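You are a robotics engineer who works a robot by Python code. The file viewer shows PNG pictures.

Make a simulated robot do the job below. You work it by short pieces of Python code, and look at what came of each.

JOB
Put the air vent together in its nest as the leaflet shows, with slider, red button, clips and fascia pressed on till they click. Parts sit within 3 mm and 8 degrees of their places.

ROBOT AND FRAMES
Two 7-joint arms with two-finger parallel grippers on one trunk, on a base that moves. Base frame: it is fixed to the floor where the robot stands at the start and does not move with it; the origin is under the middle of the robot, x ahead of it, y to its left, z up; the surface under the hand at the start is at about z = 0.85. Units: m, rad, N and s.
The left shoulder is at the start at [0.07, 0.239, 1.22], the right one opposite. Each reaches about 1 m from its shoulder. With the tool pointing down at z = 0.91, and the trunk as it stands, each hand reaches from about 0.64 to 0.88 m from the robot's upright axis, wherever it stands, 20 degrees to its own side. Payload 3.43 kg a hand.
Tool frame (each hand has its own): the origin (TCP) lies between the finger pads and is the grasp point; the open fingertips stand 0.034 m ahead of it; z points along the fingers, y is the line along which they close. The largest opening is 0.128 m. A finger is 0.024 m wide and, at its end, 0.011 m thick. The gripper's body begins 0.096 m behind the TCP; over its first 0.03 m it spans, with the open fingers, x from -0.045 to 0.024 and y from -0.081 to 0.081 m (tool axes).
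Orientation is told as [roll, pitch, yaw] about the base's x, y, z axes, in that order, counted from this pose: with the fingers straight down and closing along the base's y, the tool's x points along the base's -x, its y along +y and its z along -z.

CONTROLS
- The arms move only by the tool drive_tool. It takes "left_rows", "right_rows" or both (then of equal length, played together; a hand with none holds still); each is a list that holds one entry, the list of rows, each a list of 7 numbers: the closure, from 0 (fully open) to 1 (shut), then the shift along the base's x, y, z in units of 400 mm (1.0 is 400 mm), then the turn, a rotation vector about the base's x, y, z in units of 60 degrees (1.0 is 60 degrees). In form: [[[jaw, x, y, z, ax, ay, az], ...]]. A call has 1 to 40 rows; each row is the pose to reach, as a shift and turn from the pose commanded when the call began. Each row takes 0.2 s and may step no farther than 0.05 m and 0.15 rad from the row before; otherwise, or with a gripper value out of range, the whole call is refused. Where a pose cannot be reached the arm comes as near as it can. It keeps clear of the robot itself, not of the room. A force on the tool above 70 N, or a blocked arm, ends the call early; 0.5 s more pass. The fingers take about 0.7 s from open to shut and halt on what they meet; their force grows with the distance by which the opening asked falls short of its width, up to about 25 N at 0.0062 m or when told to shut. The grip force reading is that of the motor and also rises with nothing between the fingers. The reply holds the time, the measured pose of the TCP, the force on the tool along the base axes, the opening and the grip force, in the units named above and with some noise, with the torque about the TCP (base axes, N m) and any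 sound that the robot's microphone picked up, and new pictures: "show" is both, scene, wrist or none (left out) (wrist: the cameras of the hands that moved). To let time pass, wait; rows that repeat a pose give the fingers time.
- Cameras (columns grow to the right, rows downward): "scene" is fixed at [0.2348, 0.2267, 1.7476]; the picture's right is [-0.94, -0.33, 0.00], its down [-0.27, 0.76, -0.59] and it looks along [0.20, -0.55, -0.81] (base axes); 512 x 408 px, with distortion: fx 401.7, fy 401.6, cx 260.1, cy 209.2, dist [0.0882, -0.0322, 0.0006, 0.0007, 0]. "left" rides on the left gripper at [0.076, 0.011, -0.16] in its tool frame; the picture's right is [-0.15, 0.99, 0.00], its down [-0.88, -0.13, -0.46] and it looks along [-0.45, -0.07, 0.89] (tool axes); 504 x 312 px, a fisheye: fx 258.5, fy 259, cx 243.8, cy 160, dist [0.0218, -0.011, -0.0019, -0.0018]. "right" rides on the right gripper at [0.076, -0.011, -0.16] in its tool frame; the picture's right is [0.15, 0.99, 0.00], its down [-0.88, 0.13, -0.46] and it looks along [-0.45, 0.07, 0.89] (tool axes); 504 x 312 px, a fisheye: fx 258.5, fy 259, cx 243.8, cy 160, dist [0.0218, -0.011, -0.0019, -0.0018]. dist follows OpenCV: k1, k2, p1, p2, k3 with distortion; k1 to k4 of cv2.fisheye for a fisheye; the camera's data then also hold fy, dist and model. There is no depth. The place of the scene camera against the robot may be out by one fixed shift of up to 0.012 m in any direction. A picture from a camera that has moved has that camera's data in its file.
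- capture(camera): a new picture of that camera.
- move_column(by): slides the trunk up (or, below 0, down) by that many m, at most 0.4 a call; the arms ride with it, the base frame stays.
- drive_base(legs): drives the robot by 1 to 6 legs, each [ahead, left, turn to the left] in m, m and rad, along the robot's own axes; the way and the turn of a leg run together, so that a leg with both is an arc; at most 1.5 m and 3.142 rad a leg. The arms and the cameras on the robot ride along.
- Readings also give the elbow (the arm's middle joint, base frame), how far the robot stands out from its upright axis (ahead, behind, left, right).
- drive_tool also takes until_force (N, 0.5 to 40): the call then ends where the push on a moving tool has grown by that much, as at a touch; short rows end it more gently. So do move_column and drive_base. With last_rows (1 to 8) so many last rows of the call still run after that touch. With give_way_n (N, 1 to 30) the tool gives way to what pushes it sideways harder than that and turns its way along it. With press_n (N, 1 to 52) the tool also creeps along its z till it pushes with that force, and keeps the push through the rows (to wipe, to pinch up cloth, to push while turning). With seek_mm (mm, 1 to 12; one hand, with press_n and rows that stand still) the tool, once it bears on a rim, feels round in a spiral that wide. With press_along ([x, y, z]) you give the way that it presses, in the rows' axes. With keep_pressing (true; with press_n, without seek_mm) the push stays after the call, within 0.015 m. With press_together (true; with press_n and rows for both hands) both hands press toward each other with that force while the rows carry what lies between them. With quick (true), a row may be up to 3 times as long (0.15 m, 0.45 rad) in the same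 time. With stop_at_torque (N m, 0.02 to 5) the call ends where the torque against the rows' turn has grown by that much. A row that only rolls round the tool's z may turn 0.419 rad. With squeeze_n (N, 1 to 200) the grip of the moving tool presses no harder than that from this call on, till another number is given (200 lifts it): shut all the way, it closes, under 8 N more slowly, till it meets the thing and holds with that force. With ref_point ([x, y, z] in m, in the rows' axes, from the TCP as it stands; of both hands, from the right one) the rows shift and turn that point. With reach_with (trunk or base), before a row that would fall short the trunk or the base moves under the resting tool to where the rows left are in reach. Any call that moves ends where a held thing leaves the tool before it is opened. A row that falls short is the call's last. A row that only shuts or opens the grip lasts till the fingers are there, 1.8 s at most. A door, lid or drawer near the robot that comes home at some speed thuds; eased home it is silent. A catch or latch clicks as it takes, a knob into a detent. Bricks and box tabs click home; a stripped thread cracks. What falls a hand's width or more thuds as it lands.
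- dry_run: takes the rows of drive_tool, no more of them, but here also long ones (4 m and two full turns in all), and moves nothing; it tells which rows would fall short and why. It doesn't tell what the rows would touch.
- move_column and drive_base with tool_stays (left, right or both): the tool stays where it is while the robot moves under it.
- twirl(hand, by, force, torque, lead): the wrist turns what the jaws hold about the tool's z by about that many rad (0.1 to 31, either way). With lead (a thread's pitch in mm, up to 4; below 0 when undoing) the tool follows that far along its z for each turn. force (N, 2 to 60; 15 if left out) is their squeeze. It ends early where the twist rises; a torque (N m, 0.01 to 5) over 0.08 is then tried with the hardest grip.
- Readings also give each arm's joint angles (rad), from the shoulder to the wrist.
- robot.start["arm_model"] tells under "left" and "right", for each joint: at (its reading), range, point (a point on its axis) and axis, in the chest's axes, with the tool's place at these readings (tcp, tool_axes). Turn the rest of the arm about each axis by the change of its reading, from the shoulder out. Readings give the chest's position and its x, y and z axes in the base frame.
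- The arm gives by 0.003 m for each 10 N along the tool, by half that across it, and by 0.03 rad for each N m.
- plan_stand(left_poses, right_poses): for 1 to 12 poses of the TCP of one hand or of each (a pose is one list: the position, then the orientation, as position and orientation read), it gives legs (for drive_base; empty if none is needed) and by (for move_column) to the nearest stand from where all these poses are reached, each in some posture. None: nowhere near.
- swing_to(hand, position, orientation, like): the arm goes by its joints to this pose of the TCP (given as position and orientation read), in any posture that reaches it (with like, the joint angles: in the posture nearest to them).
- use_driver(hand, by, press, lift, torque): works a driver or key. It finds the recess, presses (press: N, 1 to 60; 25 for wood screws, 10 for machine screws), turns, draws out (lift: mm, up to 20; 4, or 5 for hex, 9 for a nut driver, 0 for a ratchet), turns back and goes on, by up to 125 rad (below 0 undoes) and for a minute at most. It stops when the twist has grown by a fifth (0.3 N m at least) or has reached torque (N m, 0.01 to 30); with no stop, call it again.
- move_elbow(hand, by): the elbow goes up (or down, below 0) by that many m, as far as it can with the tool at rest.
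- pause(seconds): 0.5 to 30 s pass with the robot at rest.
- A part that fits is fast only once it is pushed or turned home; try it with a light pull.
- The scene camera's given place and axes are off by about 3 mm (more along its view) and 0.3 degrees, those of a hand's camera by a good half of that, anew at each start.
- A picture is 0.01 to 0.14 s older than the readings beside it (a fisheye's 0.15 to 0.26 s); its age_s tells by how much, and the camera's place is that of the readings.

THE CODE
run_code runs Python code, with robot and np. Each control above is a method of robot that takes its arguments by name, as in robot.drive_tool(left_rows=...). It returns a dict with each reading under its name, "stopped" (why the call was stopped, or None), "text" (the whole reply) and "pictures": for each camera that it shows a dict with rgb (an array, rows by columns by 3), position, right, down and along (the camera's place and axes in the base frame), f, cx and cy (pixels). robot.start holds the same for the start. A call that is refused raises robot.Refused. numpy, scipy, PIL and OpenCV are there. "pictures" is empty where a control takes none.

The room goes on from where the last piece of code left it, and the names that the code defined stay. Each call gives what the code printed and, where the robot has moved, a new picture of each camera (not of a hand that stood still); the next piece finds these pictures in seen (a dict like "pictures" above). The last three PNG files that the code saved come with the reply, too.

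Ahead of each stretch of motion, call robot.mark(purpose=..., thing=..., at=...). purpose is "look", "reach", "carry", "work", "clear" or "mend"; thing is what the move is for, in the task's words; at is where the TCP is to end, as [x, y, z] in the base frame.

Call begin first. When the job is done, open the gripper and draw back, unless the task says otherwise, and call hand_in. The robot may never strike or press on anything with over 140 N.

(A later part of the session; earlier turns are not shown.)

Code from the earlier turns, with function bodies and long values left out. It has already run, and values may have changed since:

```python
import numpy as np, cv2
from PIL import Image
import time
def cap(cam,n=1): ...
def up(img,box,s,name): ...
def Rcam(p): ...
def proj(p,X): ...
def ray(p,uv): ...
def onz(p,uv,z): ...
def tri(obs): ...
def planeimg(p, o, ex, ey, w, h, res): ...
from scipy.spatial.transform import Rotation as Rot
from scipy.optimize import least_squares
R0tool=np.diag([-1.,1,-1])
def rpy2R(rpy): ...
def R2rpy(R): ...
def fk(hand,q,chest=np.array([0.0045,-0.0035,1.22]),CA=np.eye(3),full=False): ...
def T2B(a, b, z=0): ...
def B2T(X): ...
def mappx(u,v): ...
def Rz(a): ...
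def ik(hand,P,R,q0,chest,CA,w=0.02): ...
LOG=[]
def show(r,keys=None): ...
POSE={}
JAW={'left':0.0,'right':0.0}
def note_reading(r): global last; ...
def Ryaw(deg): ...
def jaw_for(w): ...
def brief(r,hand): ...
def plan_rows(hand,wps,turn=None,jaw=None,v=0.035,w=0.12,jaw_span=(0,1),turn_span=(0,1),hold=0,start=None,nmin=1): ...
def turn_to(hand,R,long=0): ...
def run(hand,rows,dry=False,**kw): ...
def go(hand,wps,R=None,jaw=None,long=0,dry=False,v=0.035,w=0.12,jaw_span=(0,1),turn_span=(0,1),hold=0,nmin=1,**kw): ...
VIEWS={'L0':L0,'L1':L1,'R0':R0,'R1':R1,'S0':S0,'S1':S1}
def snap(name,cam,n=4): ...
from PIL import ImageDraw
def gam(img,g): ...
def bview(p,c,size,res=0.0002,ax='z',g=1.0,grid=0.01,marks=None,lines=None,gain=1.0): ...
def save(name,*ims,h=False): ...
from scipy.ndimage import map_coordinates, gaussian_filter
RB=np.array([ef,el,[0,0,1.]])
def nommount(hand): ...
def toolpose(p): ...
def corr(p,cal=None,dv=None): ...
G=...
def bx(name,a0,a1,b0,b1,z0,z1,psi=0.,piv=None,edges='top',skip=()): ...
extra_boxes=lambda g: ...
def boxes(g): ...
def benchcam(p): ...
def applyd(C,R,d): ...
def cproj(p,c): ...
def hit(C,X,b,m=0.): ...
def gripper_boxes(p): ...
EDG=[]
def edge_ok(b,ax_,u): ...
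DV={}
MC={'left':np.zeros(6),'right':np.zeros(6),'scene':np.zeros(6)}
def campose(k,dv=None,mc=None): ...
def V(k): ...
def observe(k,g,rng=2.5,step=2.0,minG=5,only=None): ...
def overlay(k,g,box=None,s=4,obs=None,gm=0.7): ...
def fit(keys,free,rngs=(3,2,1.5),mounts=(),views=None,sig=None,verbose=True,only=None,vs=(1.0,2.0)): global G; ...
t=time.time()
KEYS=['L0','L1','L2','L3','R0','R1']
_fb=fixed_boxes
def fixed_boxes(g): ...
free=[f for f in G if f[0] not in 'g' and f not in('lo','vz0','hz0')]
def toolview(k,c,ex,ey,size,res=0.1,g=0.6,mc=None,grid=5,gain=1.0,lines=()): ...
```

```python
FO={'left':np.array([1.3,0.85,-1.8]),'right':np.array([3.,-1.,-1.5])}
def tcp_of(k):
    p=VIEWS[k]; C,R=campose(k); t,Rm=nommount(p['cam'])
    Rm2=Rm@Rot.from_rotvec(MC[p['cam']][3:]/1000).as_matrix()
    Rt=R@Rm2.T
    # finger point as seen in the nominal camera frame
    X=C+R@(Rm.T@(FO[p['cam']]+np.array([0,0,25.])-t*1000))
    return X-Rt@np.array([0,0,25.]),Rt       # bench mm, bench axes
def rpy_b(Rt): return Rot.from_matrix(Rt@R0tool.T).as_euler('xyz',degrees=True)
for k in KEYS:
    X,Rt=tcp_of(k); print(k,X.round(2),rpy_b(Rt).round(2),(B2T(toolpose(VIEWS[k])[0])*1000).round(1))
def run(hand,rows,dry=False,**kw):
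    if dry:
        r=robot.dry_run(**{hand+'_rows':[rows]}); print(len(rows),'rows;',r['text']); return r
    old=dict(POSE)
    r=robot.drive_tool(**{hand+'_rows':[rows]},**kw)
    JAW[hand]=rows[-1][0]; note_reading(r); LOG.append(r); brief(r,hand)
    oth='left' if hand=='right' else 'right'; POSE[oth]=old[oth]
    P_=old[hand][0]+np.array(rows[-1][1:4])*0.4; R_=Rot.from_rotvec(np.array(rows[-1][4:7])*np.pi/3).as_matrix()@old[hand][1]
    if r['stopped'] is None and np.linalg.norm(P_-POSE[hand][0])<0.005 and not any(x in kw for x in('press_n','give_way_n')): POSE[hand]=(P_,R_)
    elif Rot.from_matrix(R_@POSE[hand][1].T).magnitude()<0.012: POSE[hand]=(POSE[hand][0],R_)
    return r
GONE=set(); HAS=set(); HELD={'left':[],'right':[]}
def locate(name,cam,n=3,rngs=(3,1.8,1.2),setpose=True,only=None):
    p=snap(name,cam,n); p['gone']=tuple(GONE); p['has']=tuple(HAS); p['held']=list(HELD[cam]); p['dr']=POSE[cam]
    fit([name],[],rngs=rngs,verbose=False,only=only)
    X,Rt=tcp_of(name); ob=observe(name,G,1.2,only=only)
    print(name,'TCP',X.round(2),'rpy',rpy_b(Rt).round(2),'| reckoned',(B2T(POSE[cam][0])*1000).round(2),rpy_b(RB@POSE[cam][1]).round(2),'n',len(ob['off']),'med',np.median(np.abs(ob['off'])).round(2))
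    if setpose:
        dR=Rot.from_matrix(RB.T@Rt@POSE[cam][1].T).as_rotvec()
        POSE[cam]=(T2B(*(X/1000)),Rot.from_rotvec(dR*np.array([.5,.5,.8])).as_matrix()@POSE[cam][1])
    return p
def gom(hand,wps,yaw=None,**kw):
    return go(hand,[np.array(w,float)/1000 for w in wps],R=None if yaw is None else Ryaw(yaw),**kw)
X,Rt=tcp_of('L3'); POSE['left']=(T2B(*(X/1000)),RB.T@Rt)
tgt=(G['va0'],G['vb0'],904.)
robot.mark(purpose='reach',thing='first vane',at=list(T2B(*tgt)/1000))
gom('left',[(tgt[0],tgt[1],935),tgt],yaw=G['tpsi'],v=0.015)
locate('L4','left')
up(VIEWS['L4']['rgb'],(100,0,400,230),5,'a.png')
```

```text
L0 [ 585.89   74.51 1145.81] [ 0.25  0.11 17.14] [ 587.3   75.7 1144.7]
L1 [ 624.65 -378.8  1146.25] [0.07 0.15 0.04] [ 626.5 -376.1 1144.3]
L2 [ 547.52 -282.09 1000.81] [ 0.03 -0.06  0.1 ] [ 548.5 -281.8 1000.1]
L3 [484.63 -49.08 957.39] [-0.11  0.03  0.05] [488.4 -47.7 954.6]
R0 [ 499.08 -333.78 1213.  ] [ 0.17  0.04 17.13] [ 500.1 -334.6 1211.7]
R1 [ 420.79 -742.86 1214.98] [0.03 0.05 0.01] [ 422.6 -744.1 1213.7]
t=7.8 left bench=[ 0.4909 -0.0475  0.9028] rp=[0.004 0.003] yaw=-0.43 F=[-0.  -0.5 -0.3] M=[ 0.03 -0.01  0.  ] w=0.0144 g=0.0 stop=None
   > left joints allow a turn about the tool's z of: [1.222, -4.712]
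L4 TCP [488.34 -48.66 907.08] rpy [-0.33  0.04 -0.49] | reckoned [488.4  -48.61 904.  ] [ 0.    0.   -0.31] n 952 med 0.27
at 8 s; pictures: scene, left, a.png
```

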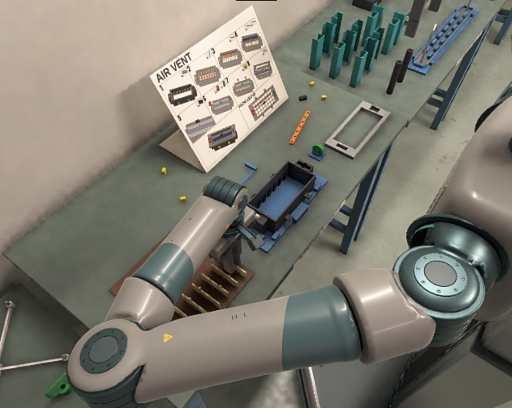

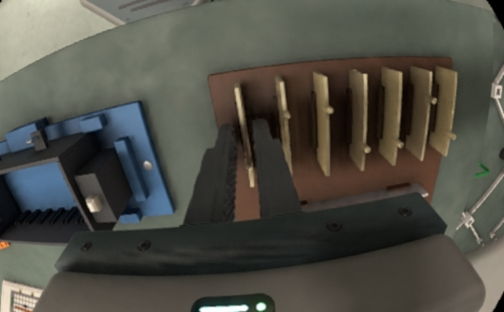

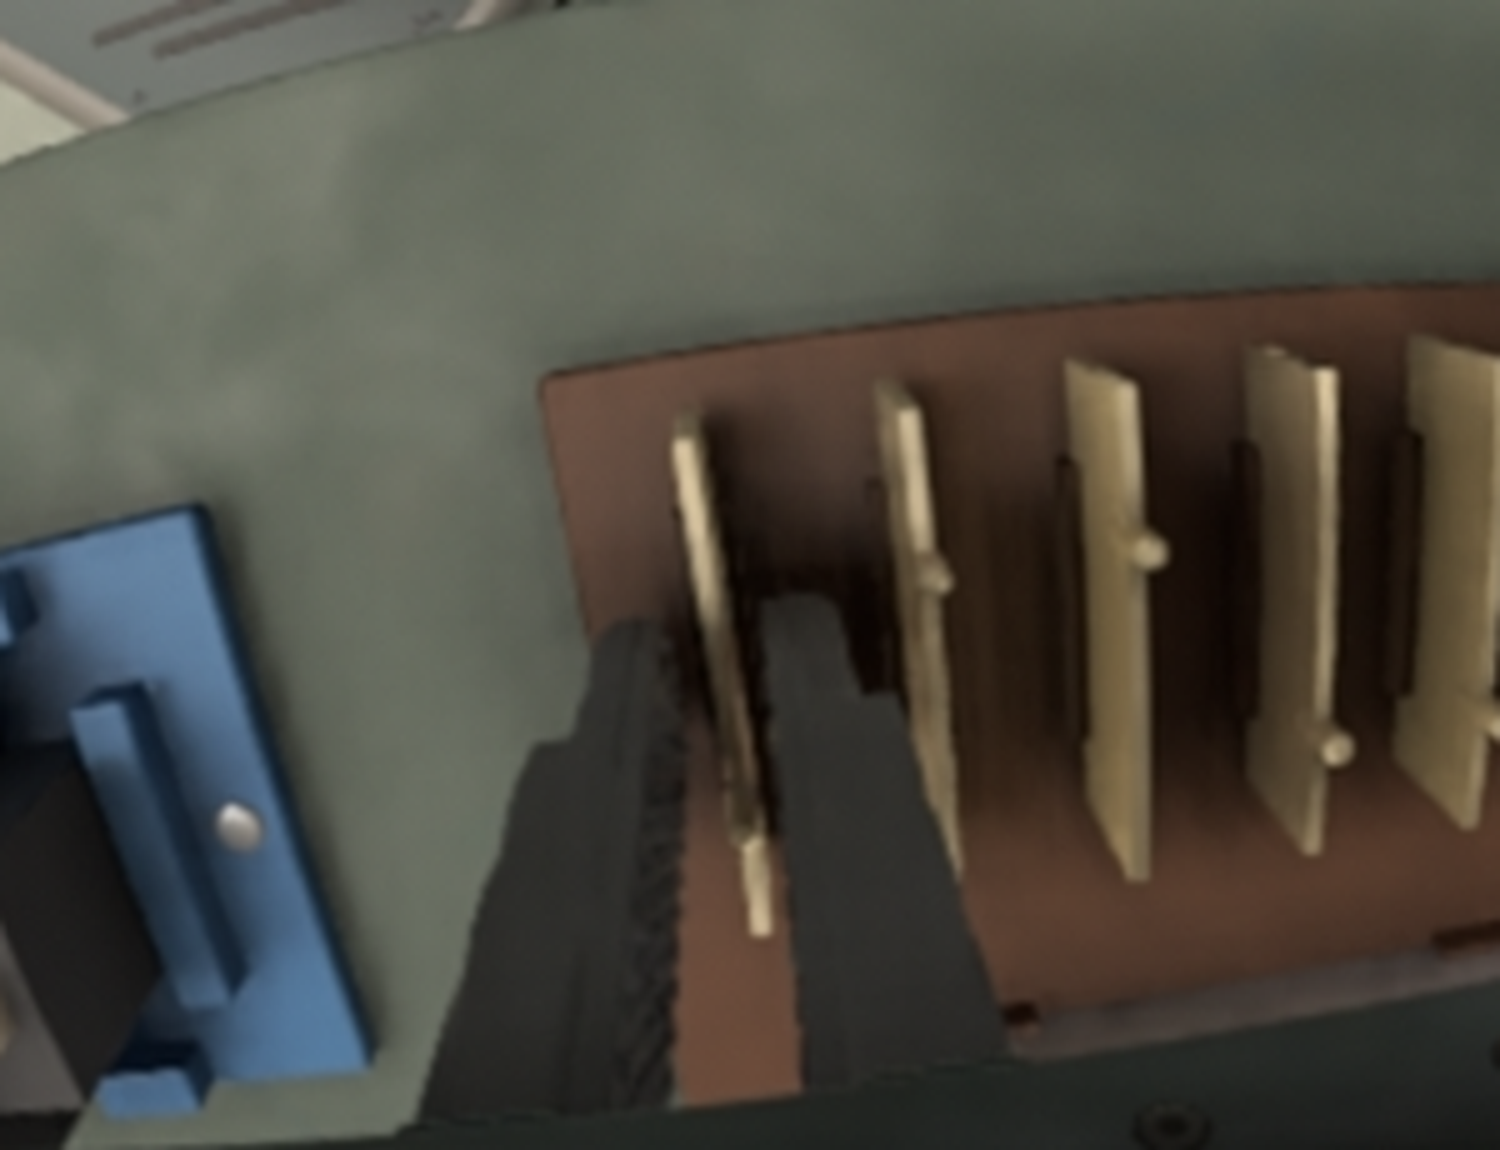

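```python
def init_dv(k,Pb,Rb):
    # set DV so that tcp_of(k) equals (Pb mm, Rb bench)
    def f(d):
        DV[k]=d; X,Rt=tcp_of(k); return np.r_[X-Pb,Rot.from_matrix(Rt@Rb.T).as_rotvec()*1000]
    s=least_squares(f,np.zeros(6)); DV[k]=s.x
p=VIEWS['L4']; init_dv('L4',B2T(p['dr'][0])*1000,RB@p['dr'][1]); print(DV['L4'].round(2))
fit(['L4'],[],rngs=(2,1.5,1.2,1.2)); X,Rt=tcp_of('L4'); print(X.round(2),rpy_b(Rt).round(2))
save('a.png',overlay('L4',G,(0,40,470,230),4))
```

```text
[ 0.96 -0.71 -0.09 -2.63 -2.44 -3.59]

L4 926 med|e| 0.26 [ 2.09  0.59 -2.77 -2.76 -9.29 -3.59]
[488.35 -48.69 907.  ] [-0.35  0.04 -0.49]
at 8 s; pictures: a.png
```

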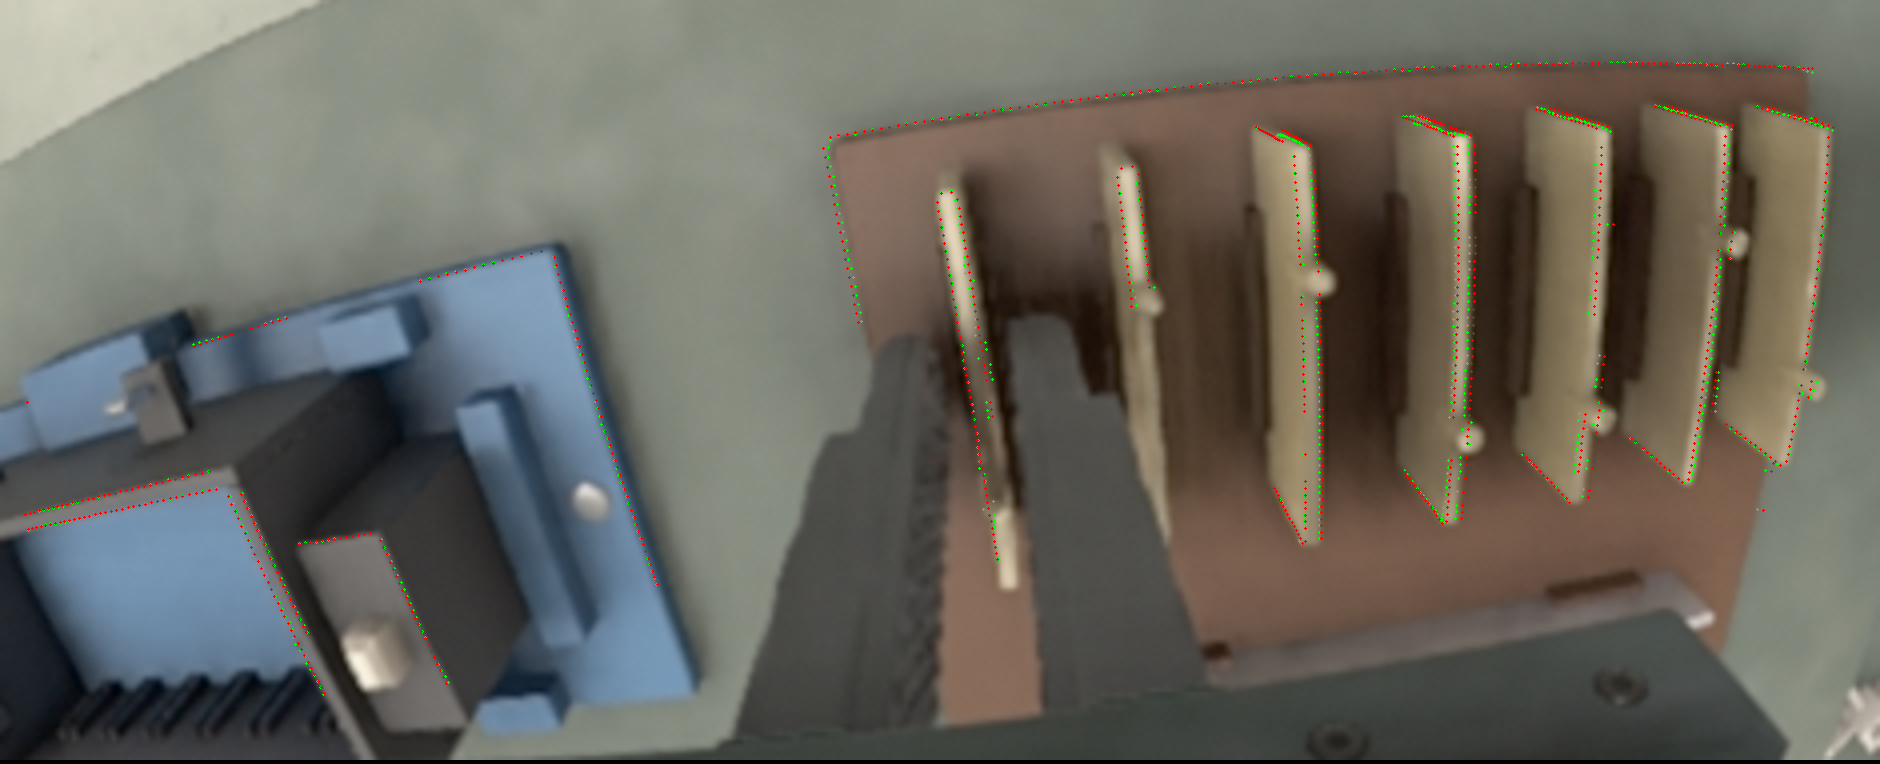

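```python
KEYS.append('L4')
p=VIEWS['L4']; init_dv('L4',B2T(p['dr'][0])*1000,RB@p['dr'][1])
free=[f for f in G if f[0] not in 'g' and f not in('lo','vz0','hz0')]
fit(KEYS,free,rngs=(1.6,1.3,1.2,1.2),mounts=('left','right'),sig=dict(hw=0.3))
for k in KEYS:
    X,Rt=tcp_of(k); print(k,X.round(2),rpy_b(Rt).round(2),(B2T(toolpose(VIEWS[k])[0])*1000).round(1))
save('a.png',overlay('L4',G,(0,40,470,230),4))
c=(0.49,0.04,G['vz']/1000)
save('b.png',*[bview(V(k),c,(0.28,0.11),res=0.00016) for k in ('L3','L4')])
```

```text
psi=-0.22(0.09) tpsi=-0.25(0.08) hpsi=-0.26(0.08) ta0=438.76(0.81) ta1=687.99(0.92) tb0=-74.59(0.80) tb1=166.64(0.98) tz=853.88(1.04) vL=81.92(0.17) vT=3.35(0.05) vz=886.24(0.99) sL=175.16(0.70) sT=4.08(0.08) sz=880.31(1.05) na=506.88(0.80) nb=-281.51(0.80) nA=118.59(0.27) nB=291.73(0.49) nz=860.09(1.00) ha=506.80(0.78) hb=-281.19(0.79) hA=91.08(0.18) hB=186.28(0.33) hw=3.81(0.05) hz=920.77(0.96) lA=48.17(0.25) lB=22.75(0.16) lz=912.71(0.98) rA=47.22(0.35) rB=22.58(0.26) rz=920.79(1.06) ua0=634.90(0.87) ua1=677.02(1.01) ub=-282.24(0.84) uB=129.69(0.39) uw=9.65(0.21) uz=859.06(1.09) uw2=7.12(0.19) va0=488.40(0.79) vb0=-48.76(0.78) va1=488.46(0.80) vb1=-17.16(0.79) va2=488.45(0.80) vb2=14.50(0.81) va3=488.90(0.81) vb3=46.64(0.83) va4=489.08(0.83) vb4=78.60(0.85) va5=489.17(0.84) vb5=110.44(0.88) va6=489.38(0.86) vb6=141.96(0.92) sa0=577.86(0.83) sb0=45.50(0.97) sa1=617.60(0.85) sb1=45.27(0.97) sa2=657.09(0.88) sb2=45.22(1.06)
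left [-1.85 -0.49 -0.26 -0.89 -0.79  0.26]
right [ 1.36  1.19  0.73 -0.86  0.79 -0.68]
L0 1106 med|e| 0.15 [ 0.08 -0.11  0.88  1.28  2.07  1.44]
L1 837 med|e| 0.15 [-1.77  0.69 -0.24  0.91  0.94  1.38]
L2 1550 med|e| 0.15 [ 0.67 -0.11  1.27 -2.39  0.46 -0.61]
L3 1227 med|e| 0.13 [-0.39 -1.53 -1.67 -2.18 -2.36 -0.18]
R0 832 med|e| 0.18 [ 0.19  0.85  0.42  0.74  0.37 -0.98]
R1 648 med|e| 0.21 [ 0.42 -0.32 -0.09 -1.29  0.14  0.54]
L4 826 med|e| 0.23 [ 0.6   0.84 -0.35  1.81 -1.62 -1.87]
L0 [ 585.74   74.56 1145.66] [ 0.26  0.1  17.14] [ 587.3   75.7 1144.7]
L1 [ 624.64 -378.81 1146.62] [0.08 0.13 0.04] [ 626.5 -376.1 1144.3]
L2 [ 547.44 -282.25 1001.01] [ 0.05 -0.1   0.08] [ 548.5 -281.8 1000.1]
L3 [484.55 -49.3  957.42] [-0.07 -0.02  0.03] [488.4 -47.7 954.6]
R0 [ 498.93 -333.85 1213.15] [ 0.16  0.04 17.13] [ 500.1 -334.6 1211.7]
R1 [ 420.69 -743.   1215.15] [0.03 0.04 0.01] [ 422.6 -744.1 1213.7]
L4 [488.93 -48.92 904.83] [ 0.12  0.24 -0.38] [490.6 -48.1 902.4]
at 8 s; pictures: a.png, b.png
```

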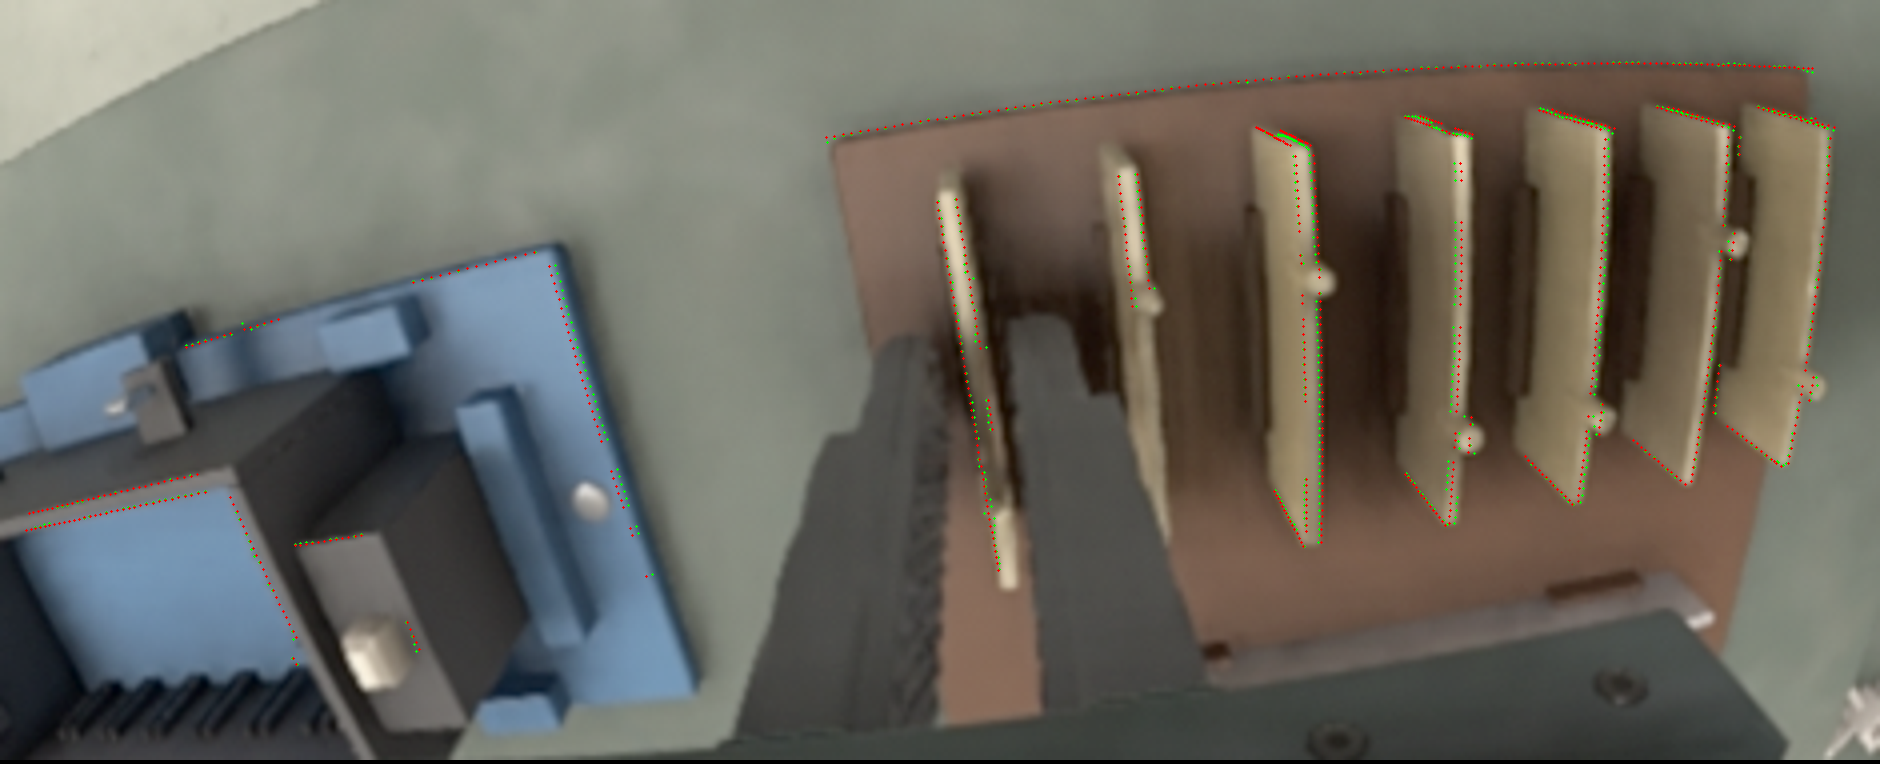

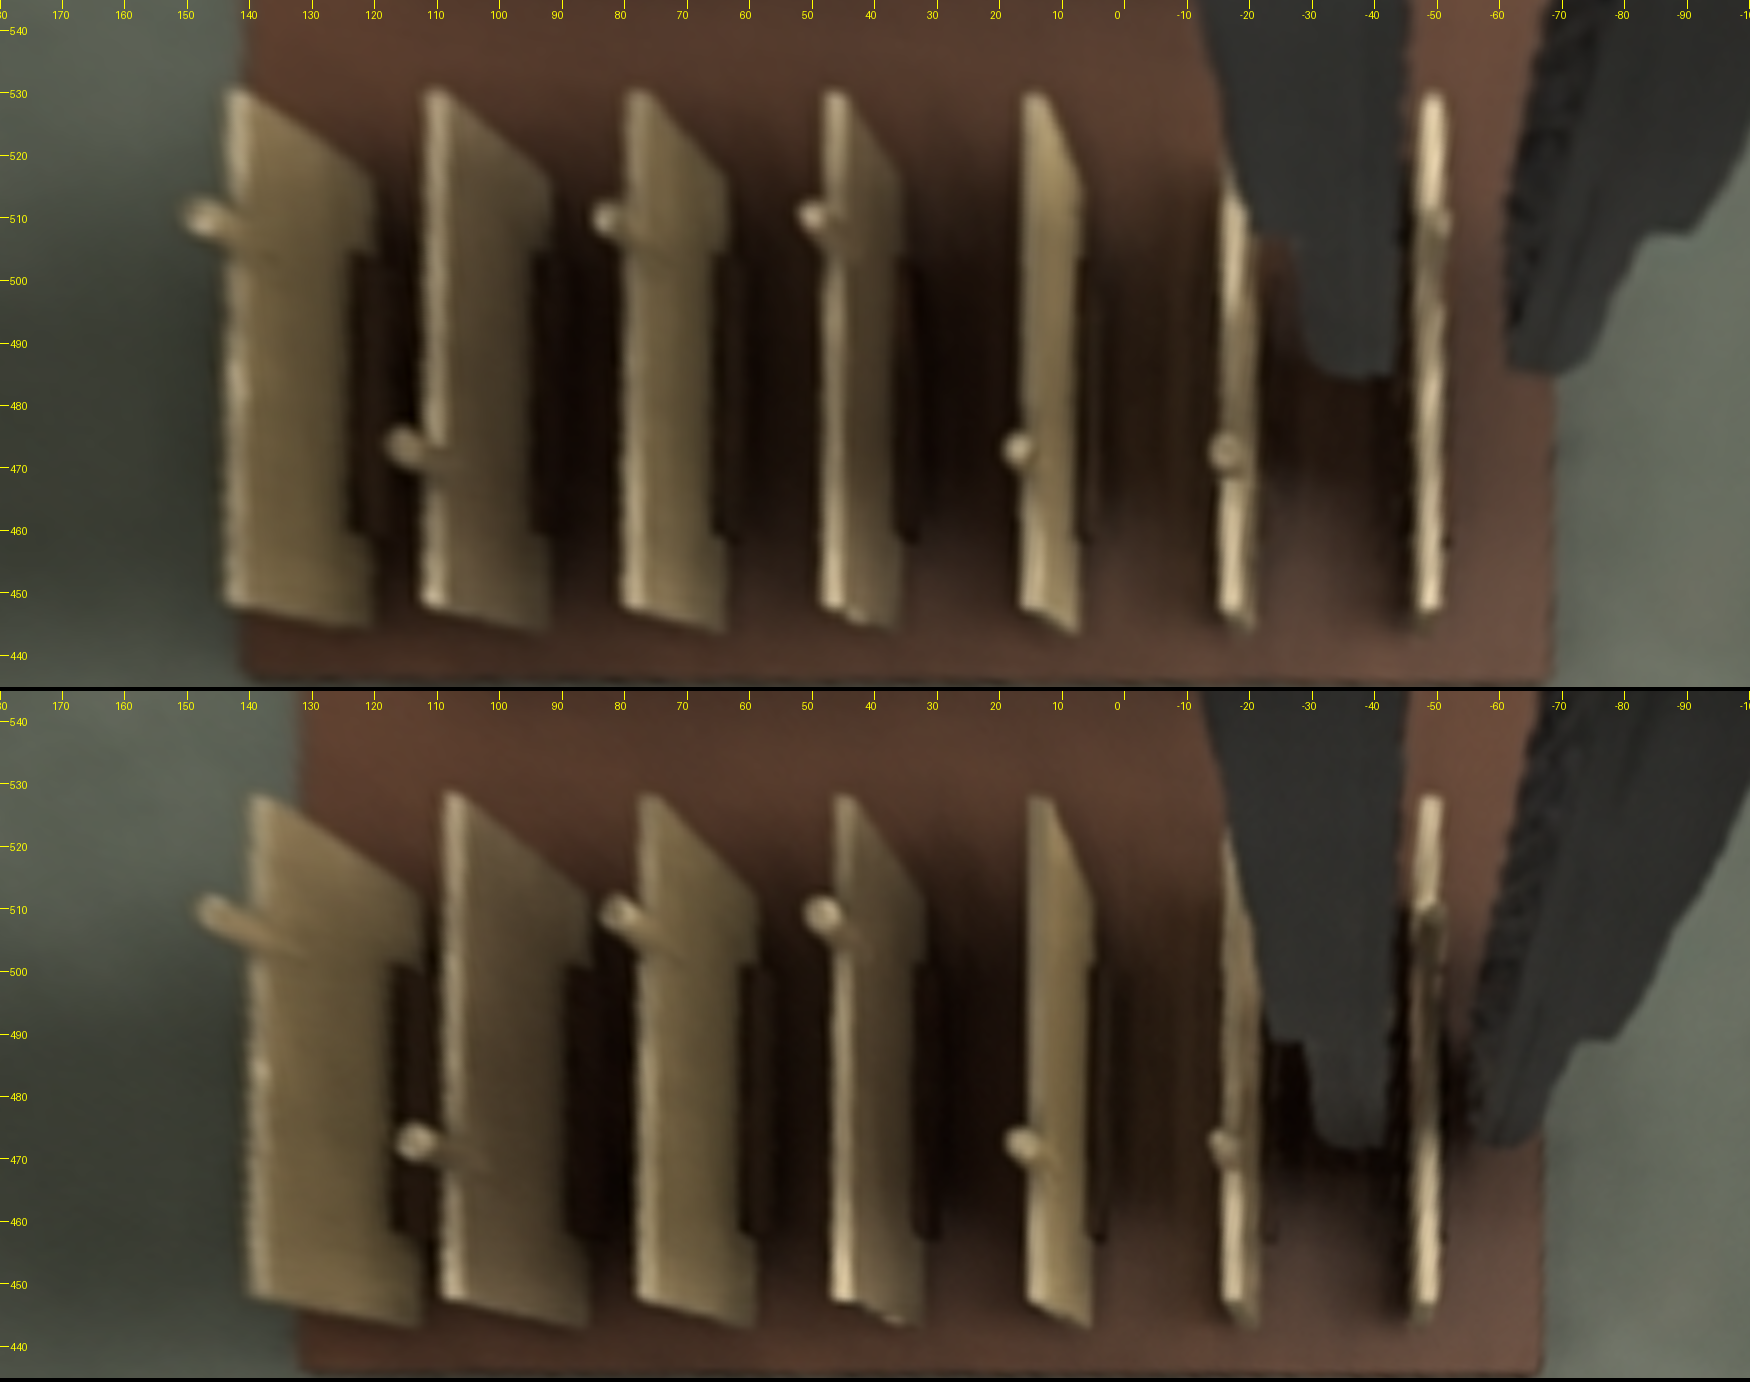

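```python
print(LOG[-1]['pictures'].keys(), seen['left']['age_s'], seen['left']['position'], VIEWS['L4']['age_s'], VIEWS['L4']['position'])
pn=cap('left',3); print(pn['age_s'],pn['position'])
def flow(a,b,box):
    x0,y0,x1,y1=box; A=a[y0:y1,x0:x1].astype(np.float32).mean(2); B=b[y0:y1,x0:x1].astype(np.float32).mean(2)
    A=(A-A.mean())/A.std(); B=(B-B.mean())/B.std()
    w=np.eye(2,3,dtype=np.float32); cc,w=cv2.findTransformECC(A,B,w,cv2.MOTION_TRANSLATION,(3,100,1e-6),None,1); return w[:,2].round(2)
for nm,im in(('seen',seen['left']['rgb']),('new',pn['rgb'])):
    print(nm,flow(VIEWS['L4']['rgb'],im,(380,50,470,180)),flow(VIEWS['L4']['rgb'],im,(60,90,180,230)))
```

```text
dict_keys([]) 0.228 [ 0.3855 -0.1572  1.0623] 0.228 [ 0.3855 -0.1572  1.0623]
0.228 [ 0.3855 -0.1572  1.0623]
seen [ 0. -0.] [ 0. -0.]
new [-0. -0.] [-0. -0.]
at 8 s; pictures: none, as the robot has not moved
```

```python
def grip(hand,jaw,n=1,**kw):
    return run(hand,[[float(jaw),0,0,0,0,0,0]]*n,**kw)
POSE['left']=(T2B(488.6,-48.8,904.5)/1000,Ryaw(-0.35))
grip('left',1.0)
HELD['left']=[(-43,43,-3,3,8,50)]
GONE.add('v0')
locate('L5','left',n=4)
save('a.png',overlay('L5',G,(0,40,470,230),4))
```

```text
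t=8.3 left bench=[ 0.4902 -0.0484  0.9031] rp=[0.009 0.   ] yaw=-0.49 F=[0.  0.3 2.2] M=[0.01 0.04 0.01] w=0.0019 g=25.0 stop=None
   > left_mean force: [0.39, 0.07, 1.01]
   > right_mean force: [-0.1, -0.05, 0.01]
   > left joints allow a turn about the tool's z of: [1.222, -4.712]
L5 TCP [488.09 -48.96 904.12] rpy [ 0.5  -0.16 -0.43] | reckoned [488.6 -48.8 904.5] [ 0.    0.   -0.35] n 1081 med 0.17
at 8 s; pictures: scene, left, a.png
```

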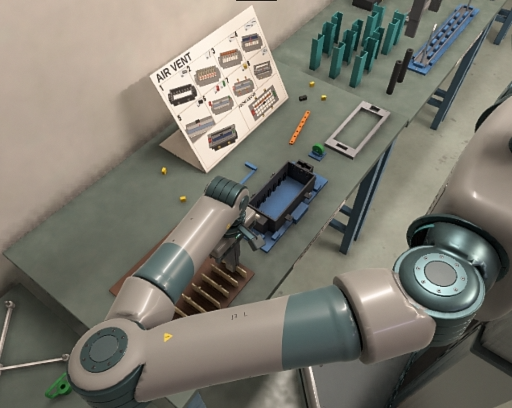

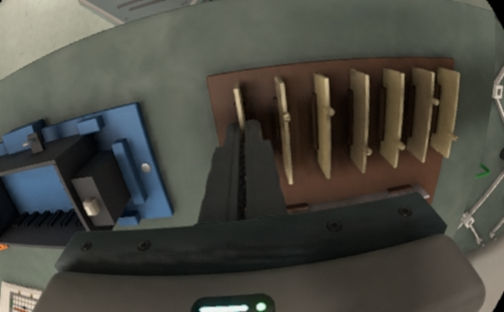

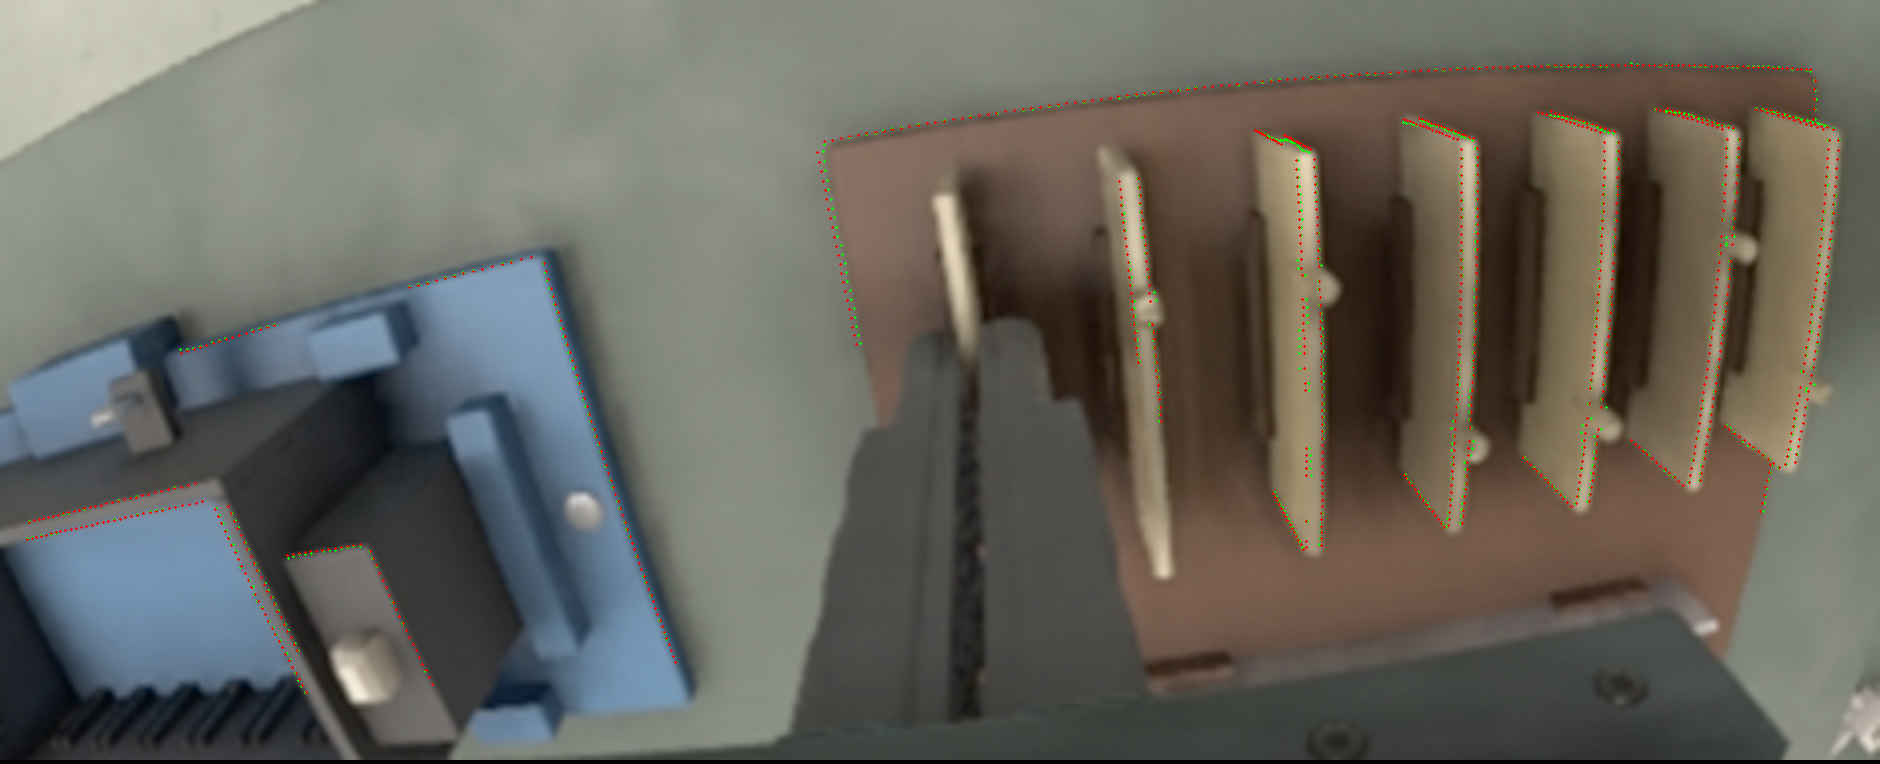

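```python
def H2B(da,db,z):
    ps=np.radians(G['hpsi']); return np.array([G['ha']+da*np.cos(ps)-db*np.sin(ps),G['hb']+da*np.sin(ps)+db*np.cos(ps),z])
def sample(k,X):
    p=VIEWS[k]; C,R=campose(k); X=np.asarray(X,float); uv=cproj(p,(X.reshape(-1,3)-C)@R)
    return np.stack([map_coordinates(p['rgb'][...,c].astype(float),[uv[:,1],uv[:,0]],order=3,mode='nearest') for c in range(3)],-1).reshape(X.shape[:-1]+(3,))
import matplotlib; matplotlib.use('Agg')
```

```text
Traceback (most recent call last):
  File "code23", line 7, in <module>
    import matplotlib; matplotlib.use('Agg')
    ^^^^^^^^^^^^^^^^^
ModuleNotFoundError: No module named 'matplotlib'
at 8 s; pictures: none, as the robot has not moved
```

```python
def H2B(da,db,z):
    ps=np.radians(G['hpsi']); return np.array([G['ha']+da*np.cos(ps)-db*np.sin(ps),G['hb']+da*np.sin(ps)+db*np.cos(ps),z])
def sample(k,X):
    p=VIEWS[k]; C,R=campose(k); X=np.asarray(X,float); uv=cproj(p,(X.reshape(-1,3)-C)@R)
    return np.stack([map_coordinates(p['rgb'][...,c].astype(float),[uv[:,1],uv[:,0]],order=3,mode='nearest') for c in range(3)],-1).reshape(X.shape[:-1]+(3,))
def mv(k,c,size,res=0.15,ax='z',marks=None,lines=None,grid=10,**kw):
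    return bview(V(k),np.array(c)/1000,np.array(size)/1000,res/1000,ax,grid=grid/1000,marks=None if marks is None else [np.array(m)/1000 for m in marks],lines=None if lines is None else [(np.array(a)/1000,np.array(b)/1000) for a,b in lines],**kw)
pitch=23.7
ln=[(H2B(39,i*pitch,900),H2B(39,i*pitch,906)) for i in range(-3,4)]+[(H2B(39,i*pitch,860),H2B(39,i*pitch,864)) for i in range(-3,4)]
save('a.png',*[mv(k,H2B(39,0,890),(200,70),0.12,'a',lines=ln,g=0.5,gain=1.4) for k in('L2','L3','L5')])
save('b.png',mv('L2',H2B(-38,0,897),(200,20),0.12,'z',marks=[H2B(-36,i*pitch,897) for i in range(-3,4)],g=0.5,gain=1.3),
     mv('L2',(632,-570,854),(200,70),0.12),mv('L1',(632,-570,854),(200,70),0.12),mv('R0',(632,-570,854),(200,70),0.12))
```

```text
at 8 s; pictures: a.png, b.png
```

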